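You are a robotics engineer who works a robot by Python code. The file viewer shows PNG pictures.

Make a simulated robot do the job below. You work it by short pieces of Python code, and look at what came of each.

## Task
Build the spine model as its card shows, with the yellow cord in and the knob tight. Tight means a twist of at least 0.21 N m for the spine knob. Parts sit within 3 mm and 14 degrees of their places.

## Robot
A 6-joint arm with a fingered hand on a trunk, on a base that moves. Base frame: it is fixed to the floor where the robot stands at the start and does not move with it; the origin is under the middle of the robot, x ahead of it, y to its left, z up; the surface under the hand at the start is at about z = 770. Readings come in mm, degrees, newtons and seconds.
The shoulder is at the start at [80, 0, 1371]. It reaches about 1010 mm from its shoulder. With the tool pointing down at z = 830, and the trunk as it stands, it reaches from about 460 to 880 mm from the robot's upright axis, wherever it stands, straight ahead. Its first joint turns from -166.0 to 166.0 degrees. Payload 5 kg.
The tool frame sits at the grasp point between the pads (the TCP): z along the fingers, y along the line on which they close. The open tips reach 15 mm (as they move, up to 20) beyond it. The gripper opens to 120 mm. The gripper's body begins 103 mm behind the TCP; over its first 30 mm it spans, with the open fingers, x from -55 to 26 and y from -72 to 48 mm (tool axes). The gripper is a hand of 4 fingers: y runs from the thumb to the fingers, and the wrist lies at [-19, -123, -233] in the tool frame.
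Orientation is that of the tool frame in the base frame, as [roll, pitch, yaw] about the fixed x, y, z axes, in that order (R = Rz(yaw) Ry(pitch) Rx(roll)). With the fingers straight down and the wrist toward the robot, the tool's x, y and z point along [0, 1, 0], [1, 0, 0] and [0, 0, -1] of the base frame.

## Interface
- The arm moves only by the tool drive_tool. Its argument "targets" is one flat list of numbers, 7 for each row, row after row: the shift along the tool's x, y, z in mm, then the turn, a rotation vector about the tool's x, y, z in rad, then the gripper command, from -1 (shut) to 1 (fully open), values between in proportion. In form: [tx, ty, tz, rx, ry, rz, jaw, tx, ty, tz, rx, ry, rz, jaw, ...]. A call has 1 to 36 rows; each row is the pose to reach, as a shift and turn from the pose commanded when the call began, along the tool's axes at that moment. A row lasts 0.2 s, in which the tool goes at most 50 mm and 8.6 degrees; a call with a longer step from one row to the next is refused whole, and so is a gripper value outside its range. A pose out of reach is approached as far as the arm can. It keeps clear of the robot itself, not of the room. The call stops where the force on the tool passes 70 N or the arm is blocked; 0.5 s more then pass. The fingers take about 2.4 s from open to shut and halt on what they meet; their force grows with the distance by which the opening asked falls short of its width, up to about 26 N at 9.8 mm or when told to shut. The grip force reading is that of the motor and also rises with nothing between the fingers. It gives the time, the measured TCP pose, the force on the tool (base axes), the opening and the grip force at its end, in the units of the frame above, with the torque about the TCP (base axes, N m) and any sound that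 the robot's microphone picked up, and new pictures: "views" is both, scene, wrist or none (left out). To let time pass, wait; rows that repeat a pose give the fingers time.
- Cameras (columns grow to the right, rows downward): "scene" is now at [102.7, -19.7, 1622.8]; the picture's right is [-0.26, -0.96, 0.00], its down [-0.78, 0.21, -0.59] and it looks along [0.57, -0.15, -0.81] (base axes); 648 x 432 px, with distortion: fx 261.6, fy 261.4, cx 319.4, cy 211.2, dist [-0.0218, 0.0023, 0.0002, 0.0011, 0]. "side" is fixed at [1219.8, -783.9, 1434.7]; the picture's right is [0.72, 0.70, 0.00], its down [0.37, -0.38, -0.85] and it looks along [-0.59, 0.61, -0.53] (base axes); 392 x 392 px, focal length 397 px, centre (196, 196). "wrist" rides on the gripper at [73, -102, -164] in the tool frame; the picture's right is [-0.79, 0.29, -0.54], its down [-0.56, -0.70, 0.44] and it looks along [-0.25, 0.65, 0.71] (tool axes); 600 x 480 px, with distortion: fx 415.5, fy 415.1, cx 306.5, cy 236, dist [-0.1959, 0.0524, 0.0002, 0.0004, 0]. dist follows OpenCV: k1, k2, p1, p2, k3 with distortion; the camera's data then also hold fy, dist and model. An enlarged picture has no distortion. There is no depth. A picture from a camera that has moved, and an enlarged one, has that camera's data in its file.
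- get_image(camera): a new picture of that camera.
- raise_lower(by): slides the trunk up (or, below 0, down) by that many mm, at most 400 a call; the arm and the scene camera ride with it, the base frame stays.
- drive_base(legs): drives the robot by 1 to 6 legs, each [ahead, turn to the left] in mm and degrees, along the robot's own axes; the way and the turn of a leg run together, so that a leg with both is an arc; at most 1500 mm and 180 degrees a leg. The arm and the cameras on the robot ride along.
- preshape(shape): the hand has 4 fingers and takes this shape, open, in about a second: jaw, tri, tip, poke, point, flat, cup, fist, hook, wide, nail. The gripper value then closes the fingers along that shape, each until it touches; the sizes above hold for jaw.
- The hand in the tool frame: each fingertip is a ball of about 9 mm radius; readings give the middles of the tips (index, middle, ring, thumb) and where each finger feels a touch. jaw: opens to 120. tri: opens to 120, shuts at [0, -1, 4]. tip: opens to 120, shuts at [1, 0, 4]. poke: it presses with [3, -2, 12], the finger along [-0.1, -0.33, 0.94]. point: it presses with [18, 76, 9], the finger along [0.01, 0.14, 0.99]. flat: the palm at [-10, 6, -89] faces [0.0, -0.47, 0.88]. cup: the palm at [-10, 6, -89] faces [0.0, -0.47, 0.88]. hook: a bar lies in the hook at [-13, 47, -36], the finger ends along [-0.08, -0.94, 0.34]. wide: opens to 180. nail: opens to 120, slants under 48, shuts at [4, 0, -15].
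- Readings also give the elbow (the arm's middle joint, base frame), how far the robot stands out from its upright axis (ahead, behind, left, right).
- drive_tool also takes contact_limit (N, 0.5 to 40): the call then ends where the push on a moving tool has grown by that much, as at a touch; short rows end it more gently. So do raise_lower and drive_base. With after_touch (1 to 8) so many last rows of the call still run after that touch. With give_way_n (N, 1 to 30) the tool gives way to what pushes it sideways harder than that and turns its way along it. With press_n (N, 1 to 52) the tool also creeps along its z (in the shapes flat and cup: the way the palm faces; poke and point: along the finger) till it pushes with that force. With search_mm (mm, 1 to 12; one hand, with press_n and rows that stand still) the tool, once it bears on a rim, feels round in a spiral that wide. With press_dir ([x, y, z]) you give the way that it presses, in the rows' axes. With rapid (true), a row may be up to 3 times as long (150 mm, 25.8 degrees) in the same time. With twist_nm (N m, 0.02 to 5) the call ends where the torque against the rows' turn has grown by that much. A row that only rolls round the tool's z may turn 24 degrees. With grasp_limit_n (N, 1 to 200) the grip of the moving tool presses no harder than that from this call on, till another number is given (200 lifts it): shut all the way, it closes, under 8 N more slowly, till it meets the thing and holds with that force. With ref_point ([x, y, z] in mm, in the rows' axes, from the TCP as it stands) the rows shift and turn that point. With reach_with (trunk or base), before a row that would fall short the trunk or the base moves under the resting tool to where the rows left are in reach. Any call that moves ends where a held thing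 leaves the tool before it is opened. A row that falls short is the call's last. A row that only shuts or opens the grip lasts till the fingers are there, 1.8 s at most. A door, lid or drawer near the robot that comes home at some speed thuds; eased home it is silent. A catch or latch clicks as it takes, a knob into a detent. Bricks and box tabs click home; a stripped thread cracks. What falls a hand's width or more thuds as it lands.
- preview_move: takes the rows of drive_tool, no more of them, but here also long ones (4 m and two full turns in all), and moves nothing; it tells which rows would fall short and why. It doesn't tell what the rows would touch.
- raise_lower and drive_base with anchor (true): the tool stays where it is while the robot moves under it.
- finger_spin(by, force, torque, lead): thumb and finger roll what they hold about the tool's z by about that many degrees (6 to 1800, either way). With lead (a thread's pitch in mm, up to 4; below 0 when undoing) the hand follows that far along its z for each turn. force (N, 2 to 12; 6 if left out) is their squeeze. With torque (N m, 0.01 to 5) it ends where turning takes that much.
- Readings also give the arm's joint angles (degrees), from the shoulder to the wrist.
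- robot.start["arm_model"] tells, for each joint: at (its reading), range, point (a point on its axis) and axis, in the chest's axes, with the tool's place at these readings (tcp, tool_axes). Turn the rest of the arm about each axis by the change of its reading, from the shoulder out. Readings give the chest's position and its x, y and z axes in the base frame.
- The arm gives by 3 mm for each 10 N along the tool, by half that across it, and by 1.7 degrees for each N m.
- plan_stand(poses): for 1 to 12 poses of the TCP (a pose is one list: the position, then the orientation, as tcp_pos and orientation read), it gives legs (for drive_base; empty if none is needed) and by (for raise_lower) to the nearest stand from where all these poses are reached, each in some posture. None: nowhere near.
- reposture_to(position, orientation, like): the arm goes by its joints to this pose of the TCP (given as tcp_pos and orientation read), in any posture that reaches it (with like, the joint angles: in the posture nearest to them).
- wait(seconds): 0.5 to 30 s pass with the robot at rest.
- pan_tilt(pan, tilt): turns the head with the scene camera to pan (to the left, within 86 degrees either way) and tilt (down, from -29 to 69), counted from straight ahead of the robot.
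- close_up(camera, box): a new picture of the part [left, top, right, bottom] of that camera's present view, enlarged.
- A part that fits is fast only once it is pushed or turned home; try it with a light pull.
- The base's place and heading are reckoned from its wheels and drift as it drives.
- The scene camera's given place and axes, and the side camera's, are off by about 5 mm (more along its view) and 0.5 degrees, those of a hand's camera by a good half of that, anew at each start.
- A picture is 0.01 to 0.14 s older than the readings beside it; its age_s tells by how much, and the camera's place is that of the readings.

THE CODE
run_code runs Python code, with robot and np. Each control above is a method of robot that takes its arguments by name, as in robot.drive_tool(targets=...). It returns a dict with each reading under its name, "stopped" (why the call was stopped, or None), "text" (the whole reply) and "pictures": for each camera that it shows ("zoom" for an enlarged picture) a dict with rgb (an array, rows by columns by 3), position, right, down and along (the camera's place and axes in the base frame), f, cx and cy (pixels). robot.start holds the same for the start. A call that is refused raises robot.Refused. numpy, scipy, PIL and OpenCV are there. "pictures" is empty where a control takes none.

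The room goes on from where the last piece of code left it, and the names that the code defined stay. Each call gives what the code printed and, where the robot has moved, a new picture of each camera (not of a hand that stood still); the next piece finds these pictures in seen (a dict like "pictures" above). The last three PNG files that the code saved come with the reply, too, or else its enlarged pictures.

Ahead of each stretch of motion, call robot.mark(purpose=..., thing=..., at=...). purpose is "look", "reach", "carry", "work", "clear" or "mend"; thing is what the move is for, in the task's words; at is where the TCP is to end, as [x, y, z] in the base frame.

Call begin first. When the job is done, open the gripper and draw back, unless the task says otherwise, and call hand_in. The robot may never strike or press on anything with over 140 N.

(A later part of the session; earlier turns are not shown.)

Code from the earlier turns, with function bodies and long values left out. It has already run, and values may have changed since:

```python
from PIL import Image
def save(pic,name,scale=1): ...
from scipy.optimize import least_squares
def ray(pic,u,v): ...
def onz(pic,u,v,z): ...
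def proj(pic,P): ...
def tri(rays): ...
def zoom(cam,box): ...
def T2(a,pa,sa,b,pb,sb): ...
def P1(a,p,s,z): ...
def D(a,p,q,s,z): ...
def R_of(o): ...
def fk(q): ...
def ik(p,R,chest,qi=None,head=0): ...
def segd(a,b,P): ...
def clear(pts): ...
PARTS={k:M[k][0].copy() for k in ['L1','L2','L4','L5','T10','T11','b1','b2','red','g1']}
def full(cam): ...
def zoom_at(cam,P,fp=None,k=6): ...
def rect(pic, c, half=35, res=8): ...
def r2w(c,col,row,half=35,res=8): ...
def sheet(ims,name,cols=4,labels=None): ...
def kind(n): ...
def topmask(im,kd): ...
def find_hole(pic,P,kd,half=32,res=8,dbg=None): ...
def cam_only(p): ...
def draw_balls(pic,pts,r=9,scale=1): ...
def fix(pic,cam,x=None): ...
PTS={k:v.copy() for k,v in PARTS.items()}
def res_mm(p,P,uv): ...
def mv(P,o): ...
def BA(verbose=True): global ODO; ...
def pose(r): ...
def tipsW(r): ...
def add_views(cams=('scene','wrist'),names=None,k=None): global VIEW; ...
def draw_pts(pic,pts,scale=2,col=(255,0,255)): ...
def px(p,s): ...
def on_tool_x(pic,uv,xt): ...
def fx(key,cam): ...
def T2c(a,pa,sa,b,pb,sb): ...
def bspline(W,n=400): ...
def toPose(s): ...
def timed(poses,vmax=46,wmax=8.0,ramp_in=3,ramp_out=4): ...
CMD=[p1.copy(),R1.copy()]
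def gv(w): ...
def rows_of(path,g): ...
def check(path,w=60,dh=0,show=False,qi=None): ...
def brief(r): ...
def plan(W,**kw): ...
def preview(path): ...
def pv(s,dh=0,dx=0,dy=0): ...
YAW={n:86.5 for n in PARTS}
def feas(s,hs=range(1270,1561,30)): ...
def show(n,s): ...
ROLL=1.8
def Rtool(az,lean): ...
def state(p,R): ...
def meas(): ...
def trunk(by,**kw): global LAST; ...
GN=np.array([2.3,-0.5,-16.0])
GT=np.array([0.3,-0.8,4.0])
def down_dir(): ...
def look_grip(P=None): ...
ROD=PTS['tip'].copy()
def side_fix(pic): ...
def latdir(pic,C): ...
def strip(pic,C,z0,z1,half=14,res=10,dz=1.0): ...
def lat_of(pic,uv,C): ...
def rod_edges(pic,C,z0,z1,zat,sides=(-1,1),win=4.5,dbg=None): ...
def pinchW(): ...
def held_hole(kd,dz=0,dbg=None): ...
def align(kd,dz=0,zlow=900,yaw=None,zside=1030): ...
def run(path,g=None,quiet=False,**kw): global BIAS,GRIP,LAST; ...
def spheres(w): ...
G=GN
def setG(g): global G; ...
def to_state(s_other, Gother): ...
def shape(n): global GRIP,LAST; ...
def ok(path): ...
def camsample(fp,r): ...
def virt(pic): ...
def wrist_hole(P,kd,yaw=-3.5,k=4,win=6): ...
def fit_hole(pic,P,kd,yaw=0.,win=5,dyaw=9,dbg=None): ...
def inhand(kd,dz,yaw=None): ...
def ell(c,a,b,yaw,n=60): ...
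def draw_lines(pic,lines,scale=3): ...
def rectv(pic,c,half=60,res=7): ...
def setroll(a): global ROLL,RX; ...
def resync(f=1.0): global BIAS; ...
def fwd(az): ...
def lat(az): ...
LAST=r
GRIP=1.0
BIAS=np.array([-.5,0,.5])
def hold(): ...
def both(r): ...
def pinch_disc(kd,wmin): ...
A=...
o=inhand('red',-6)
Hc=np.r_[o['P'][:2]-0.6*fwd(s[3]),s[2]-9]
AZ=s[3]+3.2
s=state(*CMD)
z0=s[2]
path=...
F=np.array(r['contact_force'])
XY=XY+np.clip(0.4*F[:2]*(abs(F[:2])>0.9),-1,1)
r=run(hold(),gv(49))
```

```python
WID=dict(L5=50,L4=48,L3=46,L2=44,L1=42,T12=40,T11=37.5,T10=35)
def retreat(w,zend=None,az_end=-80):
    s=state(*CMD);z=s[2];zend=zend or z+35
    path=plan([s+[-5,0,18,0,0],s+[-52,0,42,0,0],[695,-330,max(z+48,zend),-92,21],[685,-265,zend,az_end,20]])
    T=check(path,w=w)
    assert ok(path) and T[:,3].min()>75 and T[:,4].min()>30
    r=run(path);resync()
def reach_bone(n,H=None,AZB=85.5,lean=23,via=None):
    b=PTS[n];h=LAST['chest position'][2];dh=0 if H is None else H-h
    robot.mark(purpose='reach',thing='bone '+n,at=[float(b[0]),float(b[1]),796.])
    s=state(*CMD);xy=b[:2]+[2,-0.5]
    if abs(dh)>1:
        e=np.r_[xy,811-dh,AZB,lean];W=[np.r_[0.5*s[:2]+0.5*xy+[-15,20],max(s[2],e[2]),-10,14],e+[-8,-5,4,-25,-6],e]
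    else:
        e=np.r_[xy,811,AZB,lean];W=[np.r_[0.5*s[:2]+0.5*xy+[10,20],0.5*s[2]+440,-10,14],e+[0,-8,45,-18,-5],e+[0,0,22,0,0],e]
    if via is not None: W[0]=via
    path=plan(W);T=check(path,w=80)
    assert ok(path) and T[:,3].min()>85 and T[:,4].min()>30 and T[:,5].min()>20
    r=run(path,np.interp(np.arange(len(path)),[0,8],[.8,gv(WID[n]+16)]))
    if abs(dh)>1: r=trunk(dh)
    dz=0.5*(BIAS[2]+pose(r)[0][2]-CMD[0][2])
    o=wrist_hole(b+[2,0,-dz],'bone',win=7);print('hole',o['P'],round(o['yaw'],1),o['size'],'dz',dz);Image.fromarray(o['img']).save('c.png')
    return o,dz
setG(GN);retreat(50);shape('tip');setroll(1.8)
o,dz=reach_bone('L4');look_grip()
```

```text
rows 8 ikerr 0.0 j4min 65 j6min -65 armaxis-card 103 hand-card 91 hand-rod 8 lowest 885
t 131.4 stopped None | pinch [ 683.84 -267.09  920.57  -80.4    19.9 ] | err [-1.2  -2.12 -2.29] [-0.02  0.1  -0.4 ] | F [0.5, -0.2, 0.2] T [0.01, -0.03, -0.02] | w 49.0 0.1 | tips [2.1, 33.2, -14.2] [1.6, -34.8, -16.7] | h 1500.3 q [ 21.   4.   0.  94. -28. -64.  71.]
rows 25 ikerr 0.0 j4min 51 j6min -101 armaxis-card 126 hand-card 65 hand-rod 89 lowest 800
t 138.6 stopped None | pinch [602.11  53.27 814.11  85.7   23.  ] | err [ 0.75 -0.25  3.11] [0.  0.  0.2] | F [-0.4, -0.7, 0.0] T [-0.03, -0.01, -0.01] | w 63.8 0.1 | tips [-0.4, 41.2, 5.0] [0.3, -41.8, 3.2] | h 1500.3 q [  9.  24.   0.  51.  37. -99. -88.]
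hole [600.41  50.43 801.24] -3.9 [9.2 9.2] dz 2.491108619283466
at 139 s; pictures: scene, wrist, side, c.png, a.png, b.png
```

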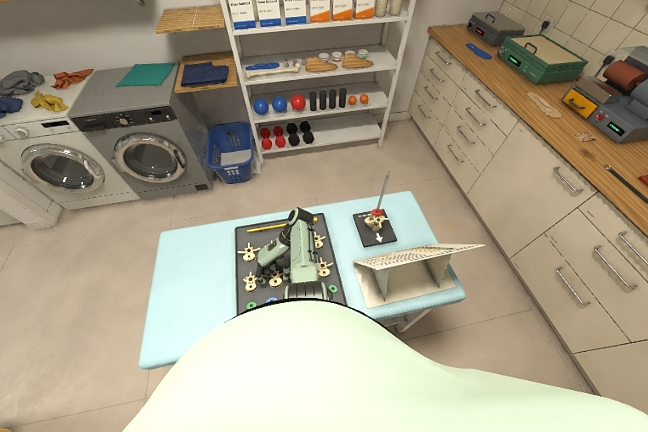

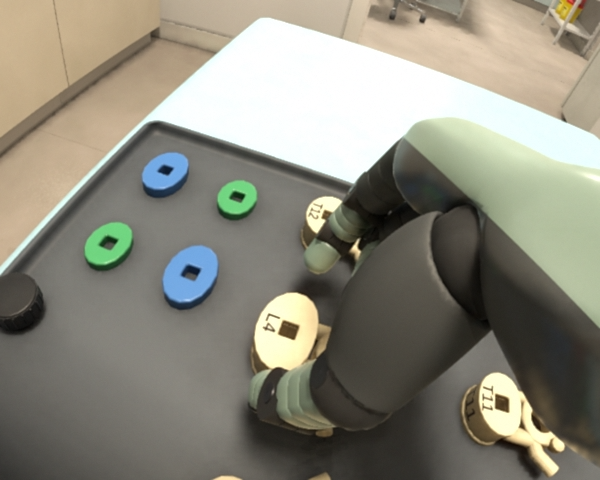

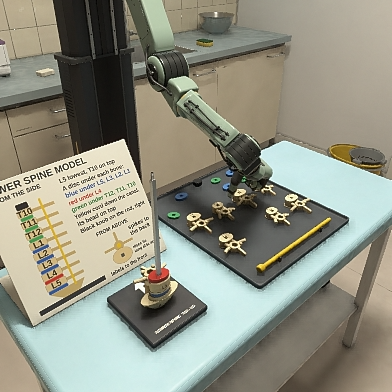

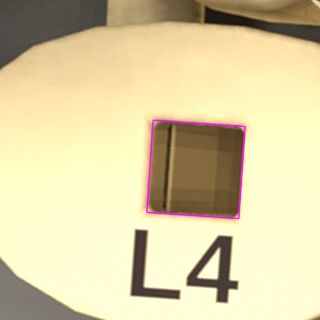

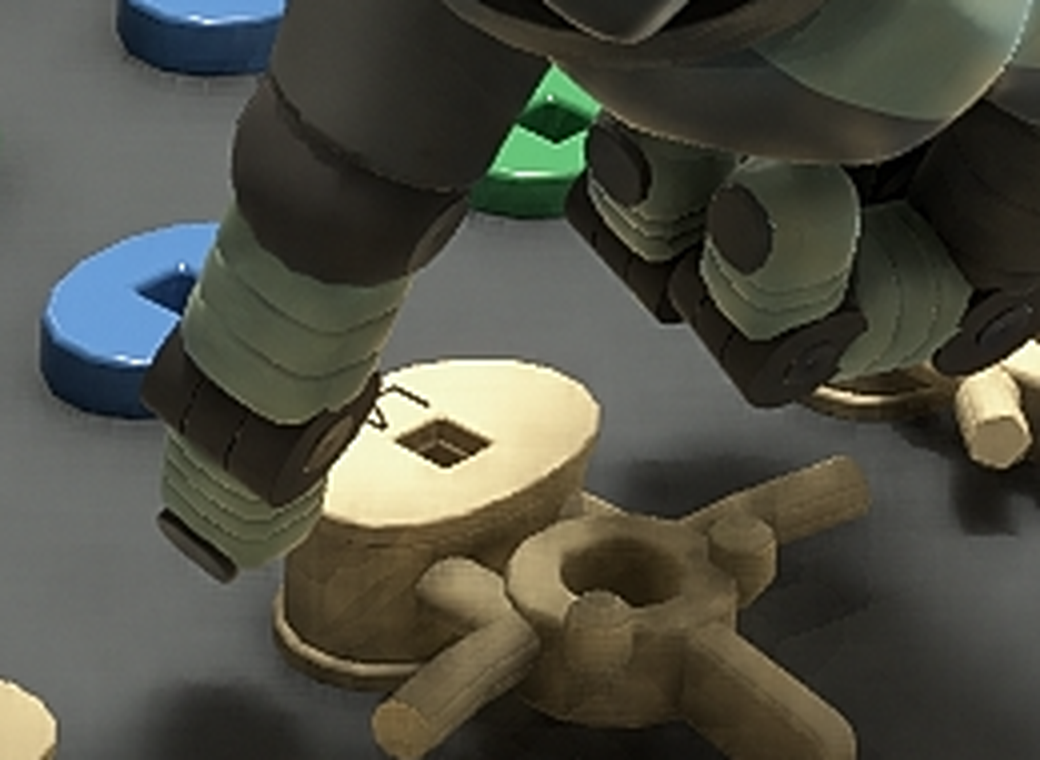

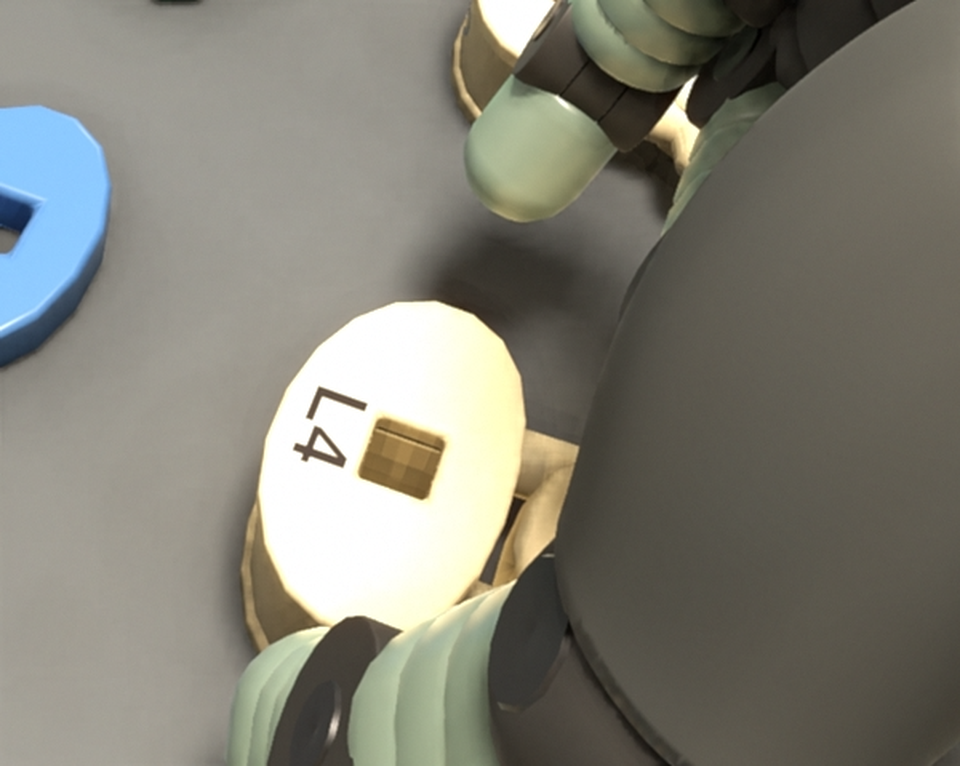

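```python
LEFT=set(PARTS)-{'b1','red','L5'}
def locate(first,guess=np.zeros(3)):
    # shift from the calibrated tray frame to the commanded frame, from the holes that the wrist camera sees
    fp=virt(full('wrist'));R_=[];names=[]
    for n in [first]+sorted(LEFT-{first}):
        P=PTS[n]+guess;z=zoom_at('wrist',P,fp,4)
        if z is None or np.linalg.norm(P-fp['position'])>400: continue
        z=virt(z);o=fit_hole(z,P,kind(n),yaw=(YAW[n]+45)%90-45,win=5,dyaw=3)
        if o['score']>(-3 if kind(n)=='bone' else -5) and 8.3<min(o['size']) and max(o['size'])<11.8: R_.append(ray(z,*o['uv']));names.append(n)
    def f(t): return np.r_[np.concatenate([np.cross(PTS[n]+t-o,d) for n,(o,d) in zip(names,R_)])/.6,(t-guess)/2.5]
    s=least_squares(f,guess,loss='soft_l1');res=np.linalg.norm(s.fun[:-3].reshape(-1,3),axis=1)*.6
    print('shift',s.x,dict(zip(names,res.round(1))));return s.x
t=locate('L4',np.array([1,-3,-2.5]))
def grip_bone(n,dz,AZB=85.5,lean=23,force=8):
    o=wrist_hole(PTS[n]+[1,-1,-dz],'bone',win=7);xy=o['P'][:2]-1.0*fwd(AZB)+0.5*lat(AZB);s=state(*CMD)
    zg=779+max(12.3,(PTS[n][2]-778)*.53)-dz
    r=run([toPose(np.r_[0.3*s[:2]+0.7*xy,807,AZB,lean])]+[toPose(np.r_[xy,z,AZB,lean]) for z in np.linspace(802,zg,4)],contact_limit=3)
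    assert not r['stopped']
    robot.mark(purpose='carry',thing='bone '+n,at=[float(ROD[0]),float(ROD[1]),float(TOP+16)])
    r=run(hold(),-1,grasp_limit_n=force);print(r.get('touch'))
    assert both(r) and r['width']>WID[n]-10
    top=PTS[n][2]-dz-zg;o=inhand('bone',top);LEFT.discard(n)
    s=state(*CMD);d=o['P'][:2]-s[:2]
    return dict(top=top,bot=zg+dz-778,f=d@fwd(s[3]),l=d@lat(s[3]),yaw=(o['yaw']-s[3]+45)%90-45)
RODC=np.array([752.8,-404.9])  # where the in-hand hole has to be, in readings
def carry_bone(H,lean=23,by=0,W0=None):
    if by: r=trunk(by);assert both(r)
    s=state(*CMD);AZR=-93.7-H['yaw'];xy=RODC-H['f']*fwd(AZR)-H['l']*lat(AZR)-BIAS[:2]*0;zh=1112+H['bot']+7-BIAS[2]
    W=W0 or ([s+[-15,0,25,-25,0]] if by else [s+[0,0,40,0,0],s+[10,-10,110,-25,0]])
    path=plan(W+[[690,-110,1080,10,lean],[700,-250,1170,-60,lean],np.r_[xy,1170,AZR,lean],np.r_[xy,zh,AZR,lean]])
    T=check(path,w=50);assert ok(path) and T[:,3].min()>85 and T[:,4].min()>30
    r=run(path);assert both(r)
    inhand('bone',H['top']);return align('bone',dz=H['top'],zlow=max(880,TOP+12))
TOP=878.5
H=grip_bone('L4',-t[2]);print(H)
A=carry_bone(H);look_grip()
```

```text
shift [ 1.7  -2.61 -4.31] {'L4': np.float64(0.6), 'T11': np.float64(0.1), 'b3': np.float64(0.6), 'b4': np.float64(0.2), 'g2': np.float64(0.7), 'g3': np.float64(0.4)}
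t 140.1 stopped None | pinch [598.61  52.57 791.41  85.6   23.  ] | err [-2.92  0.72  3.09] [0.  0.  0.1] | F [-0.2, -0.2, 0.1] T [0.01, -0.01, 0.0] | w 63.8 0.0 | tips [-0.4, 41.2, 5.0] [0.3, -41.8, 3.2] | h 1500.3 q [  9.  26.   0.  45.  37. -95. -92.]
t 141.8 stopped None | pinch [598.81  52.47 791.21  85.6   23.  ] | err [-2.72  0.62  2.89] [0.  0.  0.1] | F [0.0, 0.4, -0.3] T [0.0, 0.01, 0.0] | w 43.4 8.1 | tips [-0.5, 28.2, 5.5] [-0.4, -32.4, 3.4] | h 1500.3 q [  9.  26.   0.  44.  37. -95. -92.]
[[0.2, 21.9, 4.6], None, None, [-1.1, -25.7, 2.9]]
in hand: forward -1.75 toward index -1.26 yaw 0.0 [9.3 9.4]
{'top': np.float64(11.093590508270495), 'bot': np.float64(14.63745312634751), 'f': np.float64(-1.7549104679919918), 'l': np.float64(-1.2576497140618275), 'yaw': np.float64(0.0)}
rows 27 ikerr 0.0 j4min 47 j6min -103 armaxis-card 167 hand-card 155 hand-rod 22 lowest 789
t 147.6 stopped None | pinch [ 751.99 -406.44 1130.51  -93.6    23.  ] | err [-2.48 -0.18 -0.35] [-0.  -0.   0.1] | F [0.7, 0.0, -1.1] T [0.02, -0.02, 0.01] | w 42.5 9.0 | tips [0.2, 28.0, 3.3] [0.7, -34.1, 2.8] | h 1500.3 q [ 30.  30.   0.  96. -25. -89.  63.]
in hand: forward -2.57 toward index -1.96 yaw -0.6 [9.4 9.4]
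hole [ 748.98 -404.35 1142.52] resid 0.1 rel pinch [-3.01  2.09 12.01] yaw w/s -4.1 -1.6 size [9.4 9.3] [8.8 9.1]
rod wrist [-0.71 -0.35 -0.  ] side [0.39 0.1  0.  ] | hole-rod [-2.97  1.62]  by triangulation [-2.38  1.15]  by reading [ 0.63 -0.94]
at 148 s; pictures: scene, wrist, side, c.png, a.png, b.png
```

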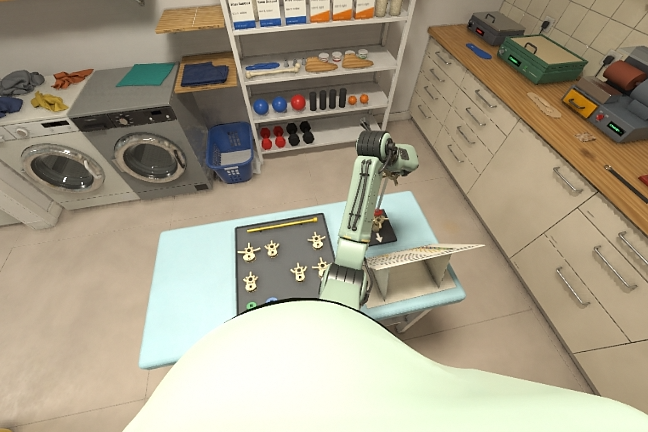

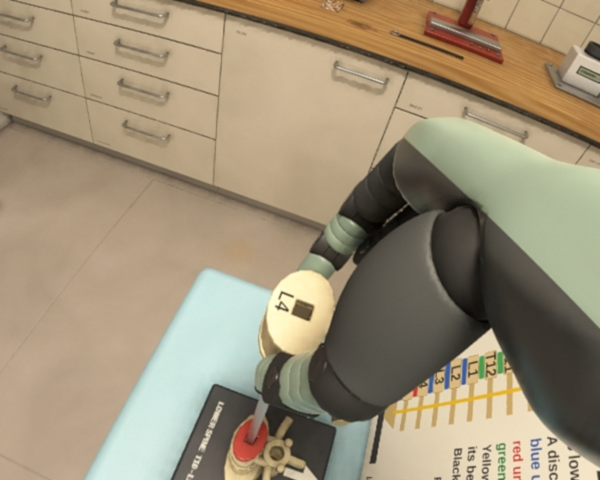

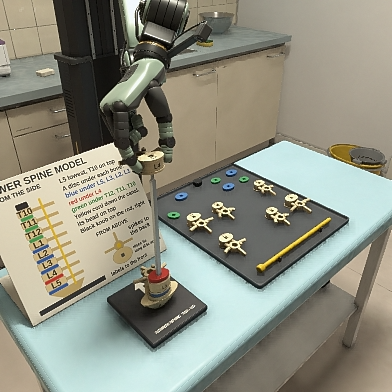

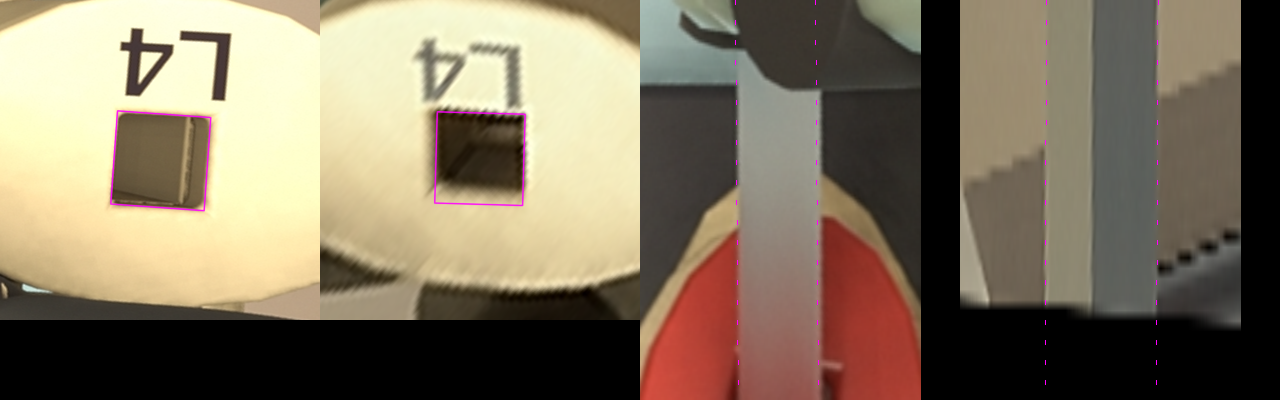

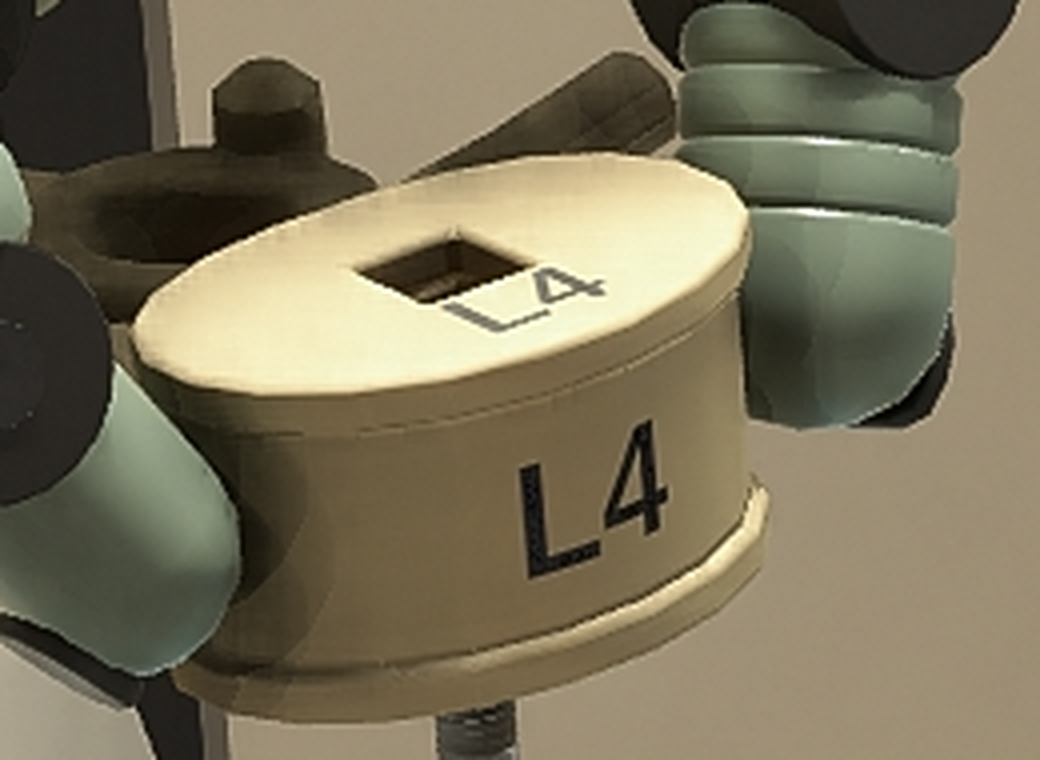

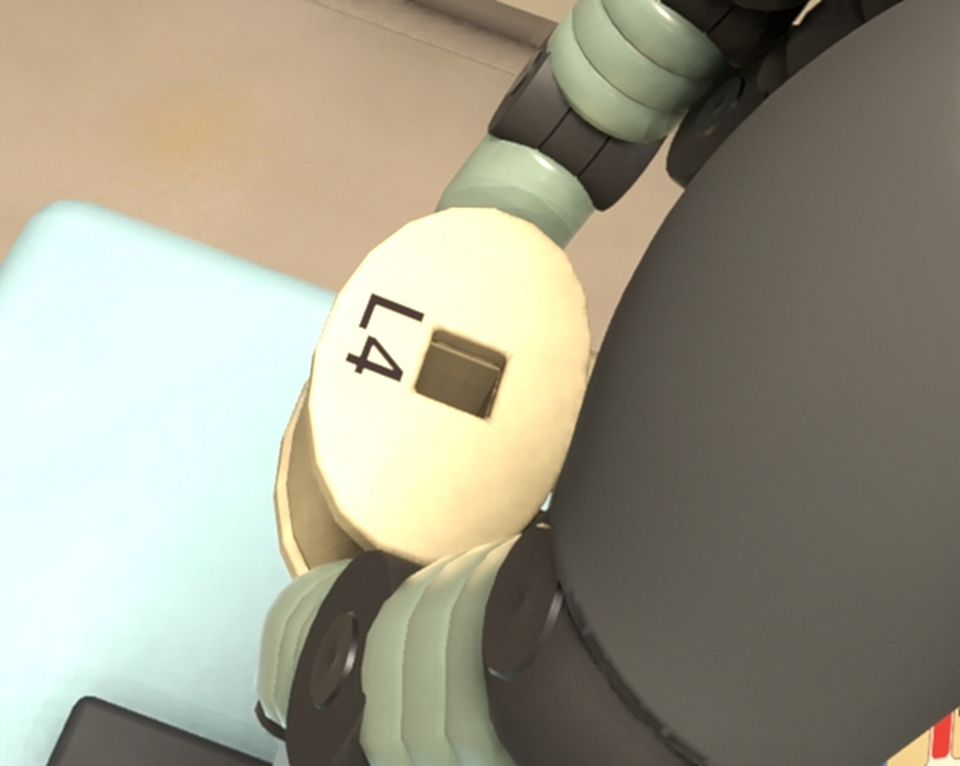

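```python
def thread_bone(A,H,corr=(0.4,-0.6),lean=23):
    s=state(*CMD);XY=s[:2]-A['off']+corr;AZ=s[3]+np.clip(-3.8-A.get('yaww',-3.8),-3,3);gap=A['P'][2]-H['top']-H['bot']-1112.3
    ds=[0.5,1.5]+list(np.arange(4,gap+13,3.5))+list(gap+np.array([14.5,16.5,18.5,21,24,28,33,39]))
    r=run([toPose(np.r_[XY,s[2]-d,AZ,lean]) for d in ds],contact_limit=4.5)
    o=inhand('bone',H['top']);return r
r=thread_bone(A,H,corr=(0.3,-0.7));look_grip()
```

```text
t 149.3 stopped stopped in row 6: the force on the tool changed by as much as was asked; the commanded pose now lies on the row's line, as far along as the tool got | pinch [ 757.79 -408.54 1127.62  -93.44   23.1 ] | err [0.05 0.04 0.9 ] [-0.1  -0.09  0.26] | F [0.3, 0.1, 1.1] T [0.0, 0.04, 0.03] | w 43.2 7.7 | tips [0.2, 28.0, 3.3] [-0.3, -33.0, 3.9] | h 1500.3 q [ 30.  31.   0.  94. -25. -88.  64.]
in hand: forward -2.07 toward index -1.66 yaw 0.3 [9.4 9.4]
at 149 s; pictures: scene, wrist, side, a.png, b.png
```

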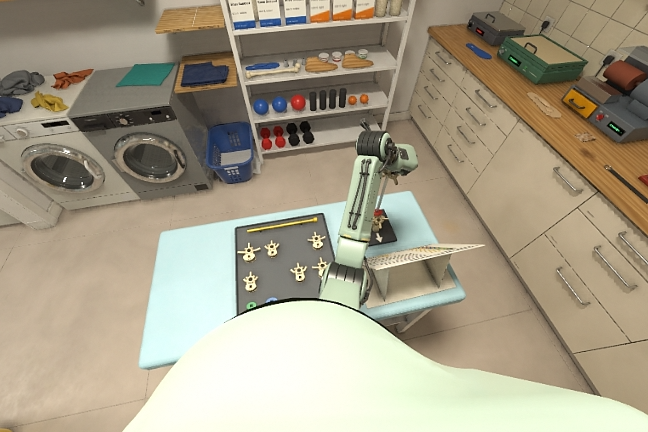

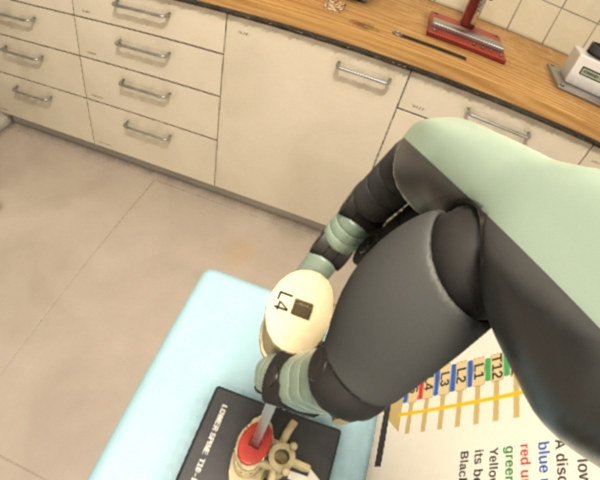

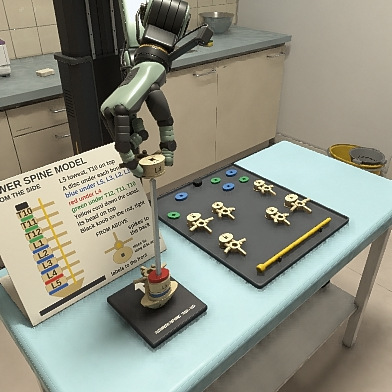

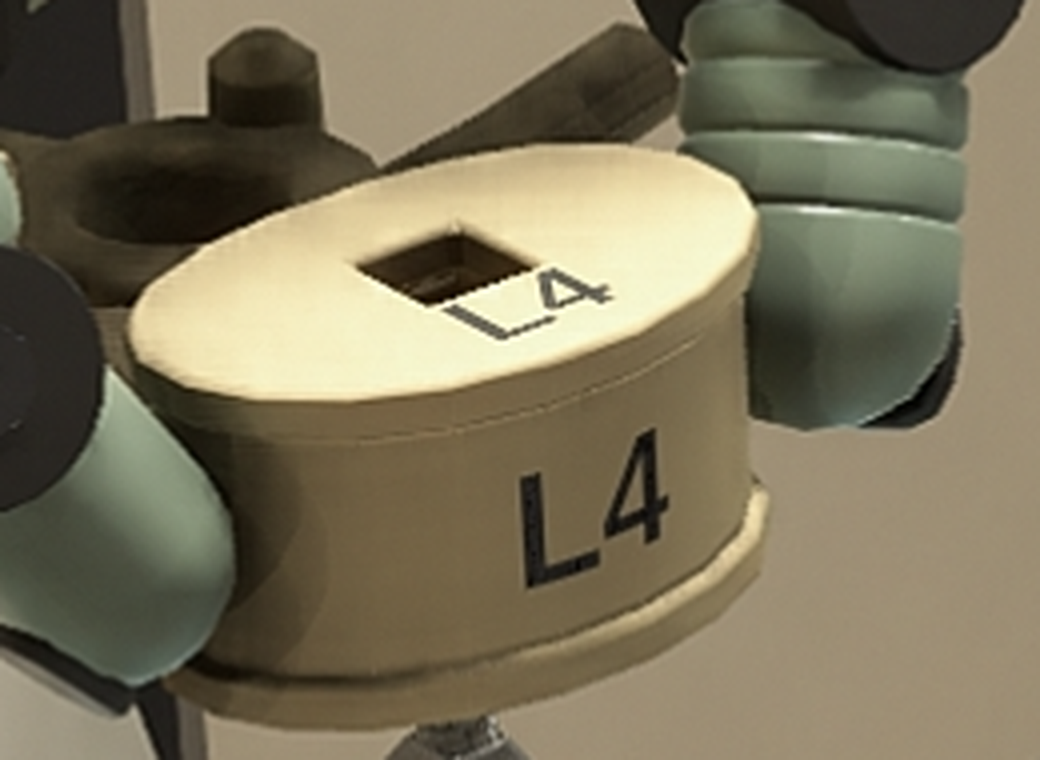

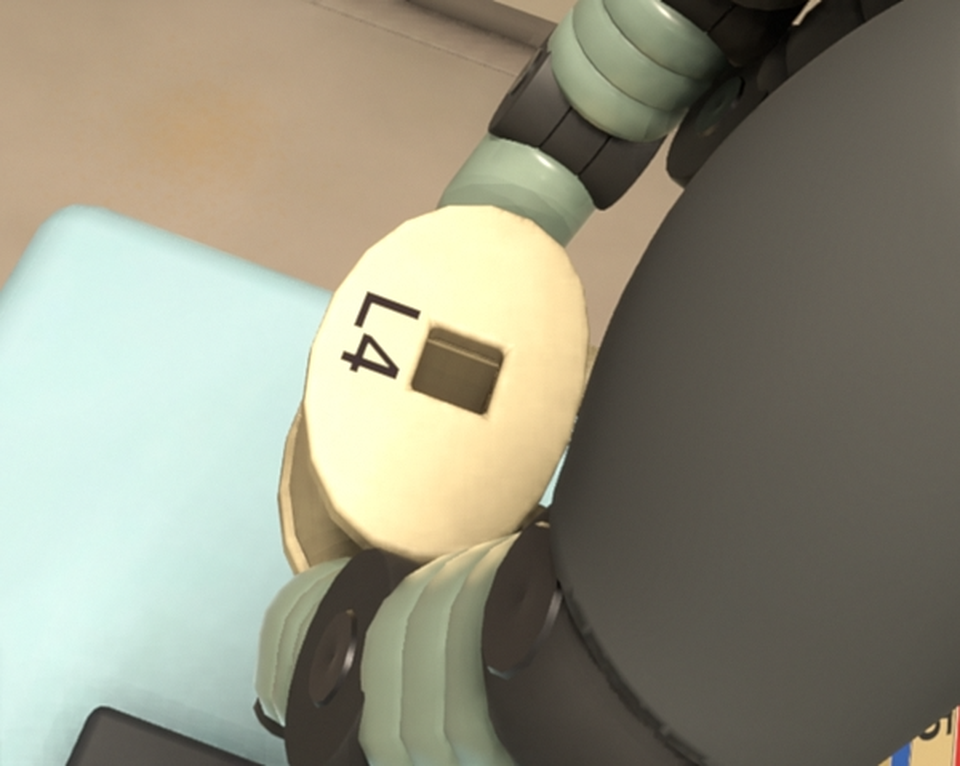

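```python
A=align('bone',dz=H['top'],zlow=TOP+12);print(state(*CMD))
```

```text
hole [ 754.75 -407.33 1139.11] resid 0.39 rel pinch [-3.04  1.22 11.49] yaw w/s -3.7 -3.9 size [9.3 9.3] [8.8 9.2]
rod wrist [ 0.26 -0.45  0.  ] side [0.05 0.05 0.  ] | hole-rod [ 3.07 -1.16]  by triangulation [ 3.4  -1.82]  by reading [ 6.44 -3.04]
[ 757.74 -408.59 1126.72  -93.7    23.  ]
at 149 s; pictures: c.png
```

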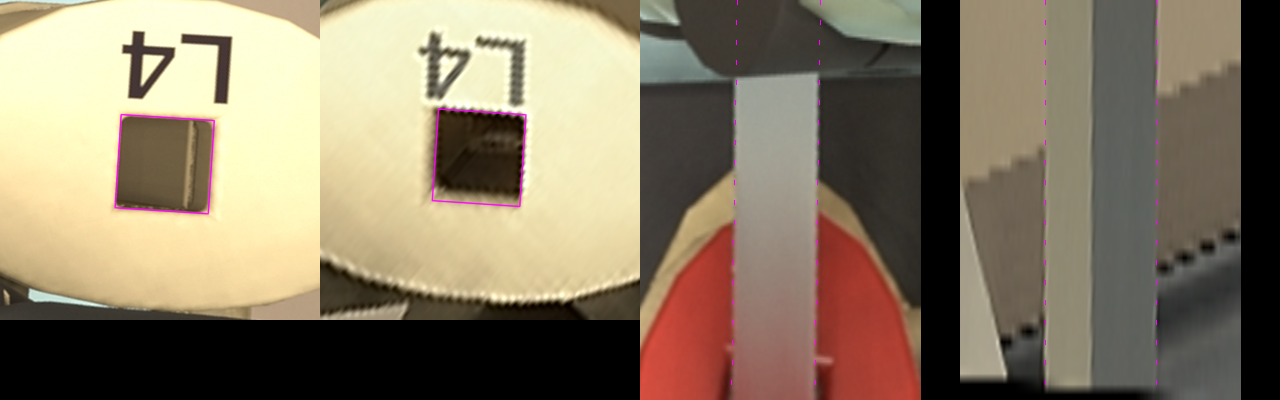

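```python
s=state(*CMD);XY=s[:2]+[-2.8,0.8];AZ=s[3]
r=run([toPose(np.r_[s[:2]+[-1,.3],s[2]+2,AZ,23]),toPose(np.r_[XY,s[2]+2,AZ,23])]+[toPose(np.r_[XY,s[2]-d,AZ,23]) for d in [0,2,4,7,10,13,15,17,19,22,25,29,34,40]],contact_limit=4.5)
o=inhand('bone',H['top']);look_grip()
```

```text
t 152.9 stopped None | pinch [ 753.18 -407.14 1085.61  -93.4    23.  ] | err [-1.75  0.64 -1.1 ] [-0.  -0.   0.3] | F [2.8, -0.8, 0.6] T [0.04, -0.02, 0.0] | w 43.0 8.2 | tips [0.0, 29.4, 4.1] [0.3, -32.9, 4.0] | h 1500.1 q [ 30.  28.   0.  92. -25. -83.  66.]
in hand: forward -1.63 toward index -1.53 yaw -0.4 [8.9 9.5]
at 153 s; pictures: scene, wrist, side, a.png, b.png
```

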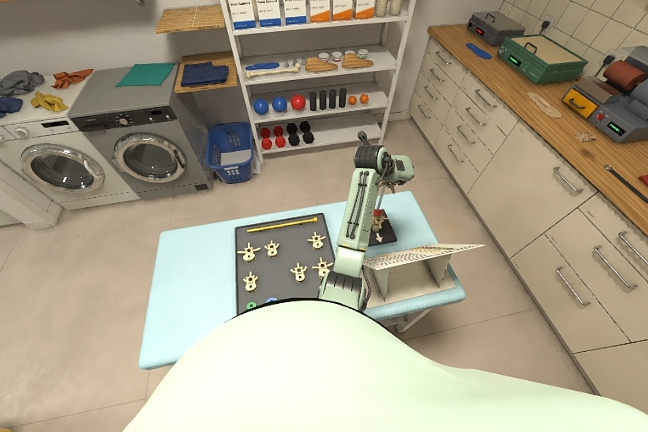

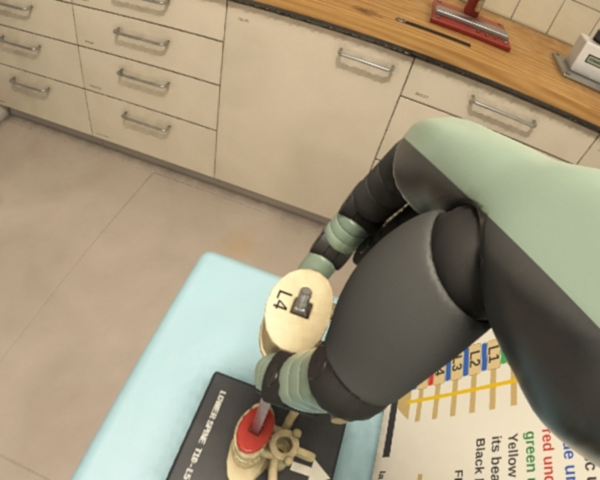

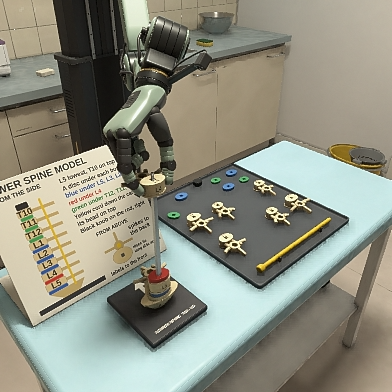

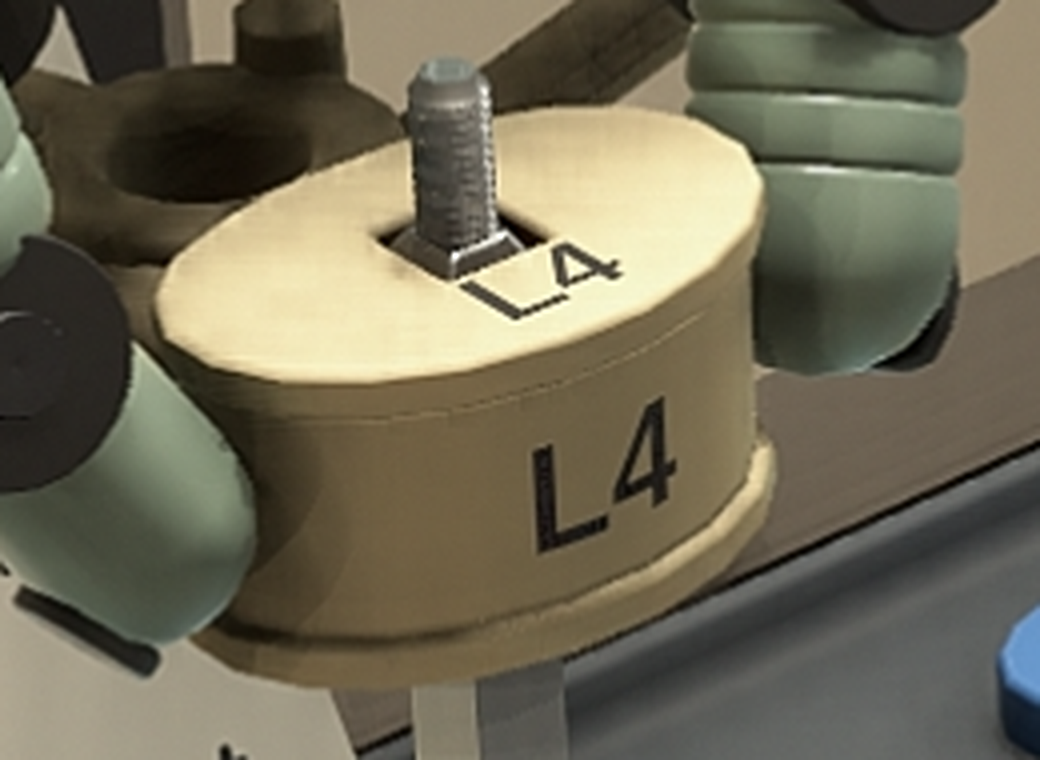

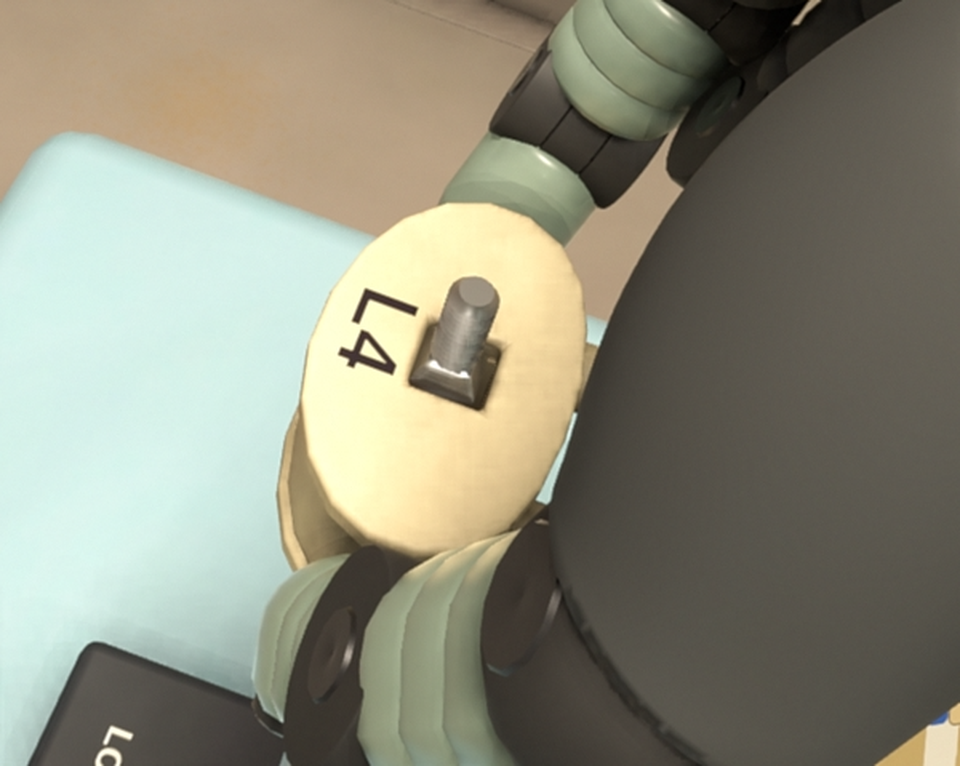

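```python
def slide_seat(zact,wopen,thing,lim=2.5):
    s=state(*CMD);F=np.array(LAST['contact_force'][:2]);XY=s[:2]+np.clip(0.55*F*(abs(F)>0.7),-2,2);AZ,L=s[3:5]
    zc=zact-BIAS[2]
    if s[2]>zc+14:
        r=run(plan([np.r_[XY,s[2]-6,AZ,L],np.r_[XY,0.5*(s[2]-6+zc+9),AZ,L],np.r_[XY,zc+9,AZ,L]],vmax=22,ramp_in=2,ramp_out=2));assert both(r)
        F=np.array(r['contact_force'][:2]);XY=XY+np.clip(0.4*F*(abs(F)>1.2),-1.2,1.2);zc=zact-BIAS[2]
    z0=state(*CMD)[2]
    r=run([toPose(np.r_[XY,z,AZ,L]) for z in zc+np.array([6,3.5,2,.5,-1,-2.5,-4,-5.5,-7]) if z<z0],contact_limit=lim)
    print('seated at',pinchW()[2],'expected',zact)
    if r['stopped'] and abs(pinchW()[2]-zact)<5:
        robot.mark(purpose='clear',thing=thing,at=[700.,-380.,float(zact+45)])
        r=run(hold(),gv(wopen))
    save(zoom_at('side',pinchW(),k=6),'a.png',2)
slide_seat(TOP+14,WID['L4']+12,'bone L4')
```

```text
t 155.6 stopped None | pinch [ 754.68 -407.44  900.71  -93.4    23.  ] | err [-1.79  0.78 -1.09] [-0.  -0.   0.3] | F [-0.1, 0.3, -0.5] T [-0.02, 0.0, 0.03] | w 41.4 7.8 | tips [-0.3, 28.1, 5.7] [-0.8, -33.7, 3.4] | h 1500.1 q [ 30.  24.   0.  67. -30. -57.  80.]
t 157.4 stopped stopped in row 7: the force on the tool changed by as much as was asked; the commanded pose now lies on the row's line, as far along as the tool got | pinch [ 755.88 -407.44  895.51  -93.4    23.  ] | err [-0.59  0.78 -0.77] [-0.  -0.   0.3] | F [0.6, -0.5, 0.6] T [0.0, 0.01, 0.01] | w 41.4 8.1 | tips [-0.3, 28.1, 5.7] [-0.8, -33.7, 3.4] | h 1499.5 q [ 30.  24.   0.  66. -31. -56.  81.]
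seated at 895.5138857741043 expected 892.5
t 158.9 stopped None | pinch [ 756.18 -407.54  895.01  -93.4    23.  ] | err [-0.29  0.68 -1.27] [-0.  -0.   0.3] | F [-0.2, 0.0, 0.0] T [-0.02, 0.01, 0.0] | w 59.1 0.1 | tips [-0.2, 39.4, 5.2] [-0.4, -39.8, 3.1] | h 1499.5 q [ 30.  24.   0.  65. -31. -56.  81.]
at 159 s; pictures: scene, wrist, side, a.png
```

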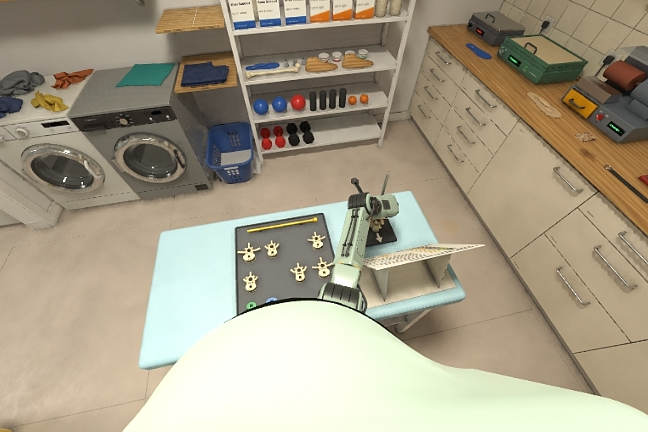

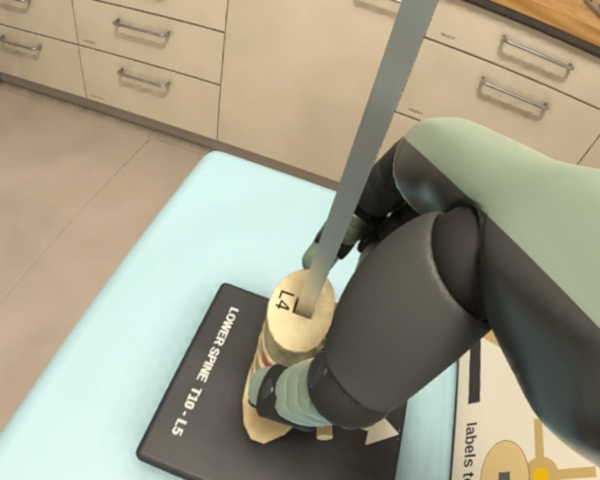

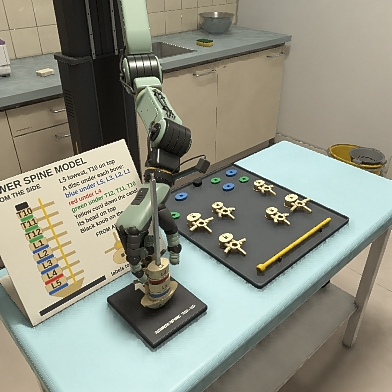

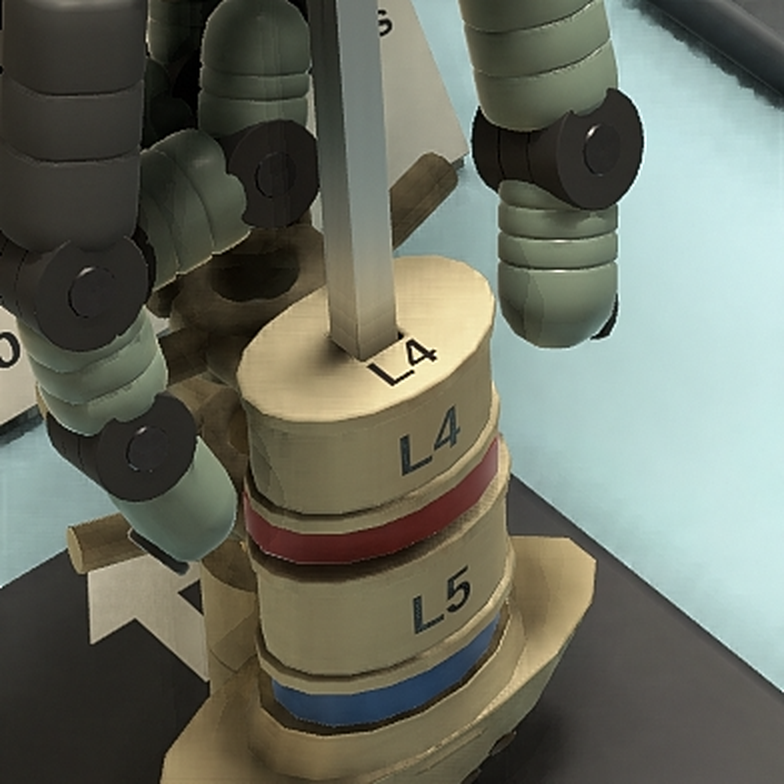

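```python
TOP=906.5;chest=np.array(LAST['chest position'],float)
setG(GN)
for n,azs,L in [('b2',(-93.5,-98,-103,-108),15),('b3',(-93.5,-82),15),('b4',(-93.5,-82),15),('g1',(-162,-25),10),('g2',(86.5,),10),('g3',(-3.5,-25,20,176.5,-160),5)]:
    for az in azs: show(n,np.r_[PTS[n][:2],803,az,L])
setG(GT)
```

```text
b2 [-93.5  15. ] None
b2 [-98.  15.] None
b2 [-103.   15.] ((1540, -86, 14, 326), (1540, -86, 14, 326))
b2 [-108.   15.] ((1510, -93, 16, 325), (1540, -89, 26, 325))
b3 [-93.5  15. ] ((1390, -113, 88, 369), (1540, -92, 107, 374))
b3 [-82.  15.] ((1330, -113, 71, 369), (1540, -86, 83, 372))
b4 [-93.5  15. ] ((1480, -109, 101, 377), (1540, -100, 113, 392))
b4 [-82.  15.] ((1420, -112, 80, 371), (1540, -95, 94, 387))
g1 [-162.   10.] ((1510, -109, 195, 217), (1540, -104, 209, 219))
g1 [-25.  10.] ((1270, -84, 24, 135), (1540, -39, 19, 135))
g2 [86.5 10. ] ((1360, -112, 83, 210), (1540, -89, 101, 210))
g3 [-3.5  5. ] ((1270, -86, 31, 357), (1540, -42, 22, 354))
g3 [-25.   5.] ((1270, -97, 58, 352), (1540, -59, 47, 371))
g3 [20.  5.] ((1270, -83, 28, 324), (1540, -37, 18, 320))
g3 [176.5   5. ] ((1510, -108, 273, 357), (1540, -99, 299, 379))
g3 [-160.    5.] None
at 159 s; pictures: none, as the robot has not moved
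```

```python
import inspect
print(state(*CMD),BIAS,GRIP,G,GT,GN,ROLL,TOP,LEFT)
print({k:v for k,v in LAST.items() if k not in('pictures','text')})
print(PTS,WID,YAW)
```

```text
[ 756.48 -408.23  896.29  -93.7    23.  ] [-0.93  0.67 -1.07] 0.0 [ 0.3 -0.8  4. ] [ 0.3 -0.8  4. ] [  2.3  -0.5 -16. ] 1.8 906.5 {'g1', 'b2', 'g3', 'L1', 'T12', 'L3', 'L2', 'g2', 'b4', 'b3', 'T11', 'T10'}
{'stopped': None, 'time_s': 158.9, 'tcp_pos': [754.3, -408.1, 898.6], 'orientation': [178.2, -23.0, -3.4], 'contact_force': [-0.2, 0.0, 0.0], 'mean force': [-0.17, 0.06, 0.32], 'ft_torque': [-0.02, 0.01, 0.0], 'width': 59.1, 'gripper_force': 0.1, 'shape': 'tip', 'fingertips': [[-0.2, 39.4, 5.2], [-11.0, -4.4, -55.6], [-32.8, -7.7, -66.6], [-0.4, -39.8, 3.1]], 'joint angles': [30.0, 23.9, 0.0, 65.4, -30.8, -55.7, 81.4], 'elbow': [361.1, -101.8, 1144.1], "joints allow a turn about the tool's z of": [60.0, -130.0], 'trunk travel left (down, up)': [-779.0, 61.0], 'robot x, y, heading': [108.5, 0.9, -0.1], 'stands out': [670.0, 296.0, 338.0, 469.0], 'chest position': [108.4, -0.4, 1499.5], 'chest axes': [[1.0, -0.0018, 0.0], [0.0018, 1.0, 0.0001], [0.0, -0.0001, 1.0]], 'head pan, tilt': [-15.3, 54.0]}
{'L1': array([ 710.8 , -141.88,  800.96]), 'L2': array([ 586.22, -133.12,  802.13]), 'L4': array([599.35,  54.02, 803.73]), 'L5': array([717.36, -48.05, 803.85]), 'T10': array([593.33, -39.67, 799.37]), 'T11': array([724.54,  45.4 , 799.68]), 'b1': array([519.5 , -65.74, 788.02]), 'b2': array([466.01, -63.74, 788.04]), 'red': array([ 463.6 , -127.9 ,  788.05]), 'g1': array([ 521.31, -149.04,  785.69]), 'b3': array([534.34,  81.49, 788.02]), 'b4': array([481.44, 160.56, 788.02]), 'g2': array([475.92,  86.39, 785.69]), 'g3': array([539.27, 156.67, 785.69]), 'T12': array([605.96, 147.67, 800.43]), 'L3':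 array([730.55, 138.93, 802.43]), 'tip': array([ 751.35, -405.5 , 1112.37]), 'canal': array([ 719.78, -403.53,  837.18]), 'arrow': array([ 654.91, -399.11,  790.27])} {'L5': 50, 'L4': 48, 'L3': 46, 'L2': 44, 'L1': 42, 'T12': 40, 'T11': 37.5, 'T10': 35} {'L1': 86.5, 'L2': 86.5, 'L4': 86.5, 'L5': 86.5, 'T10': 86.5, 'T11': 86.5, 'b1': 86.5, 'b2': 86.5, 'red': 34.4, 'g1': 41.5, 'b3': 86.5, 'b4': 86.5, 'g2': 86.5, 'g3': 86.5, 'T12': 86.5, 'L3': 86.5}
at 159 s; pictures: none, as the robot has not moved
```

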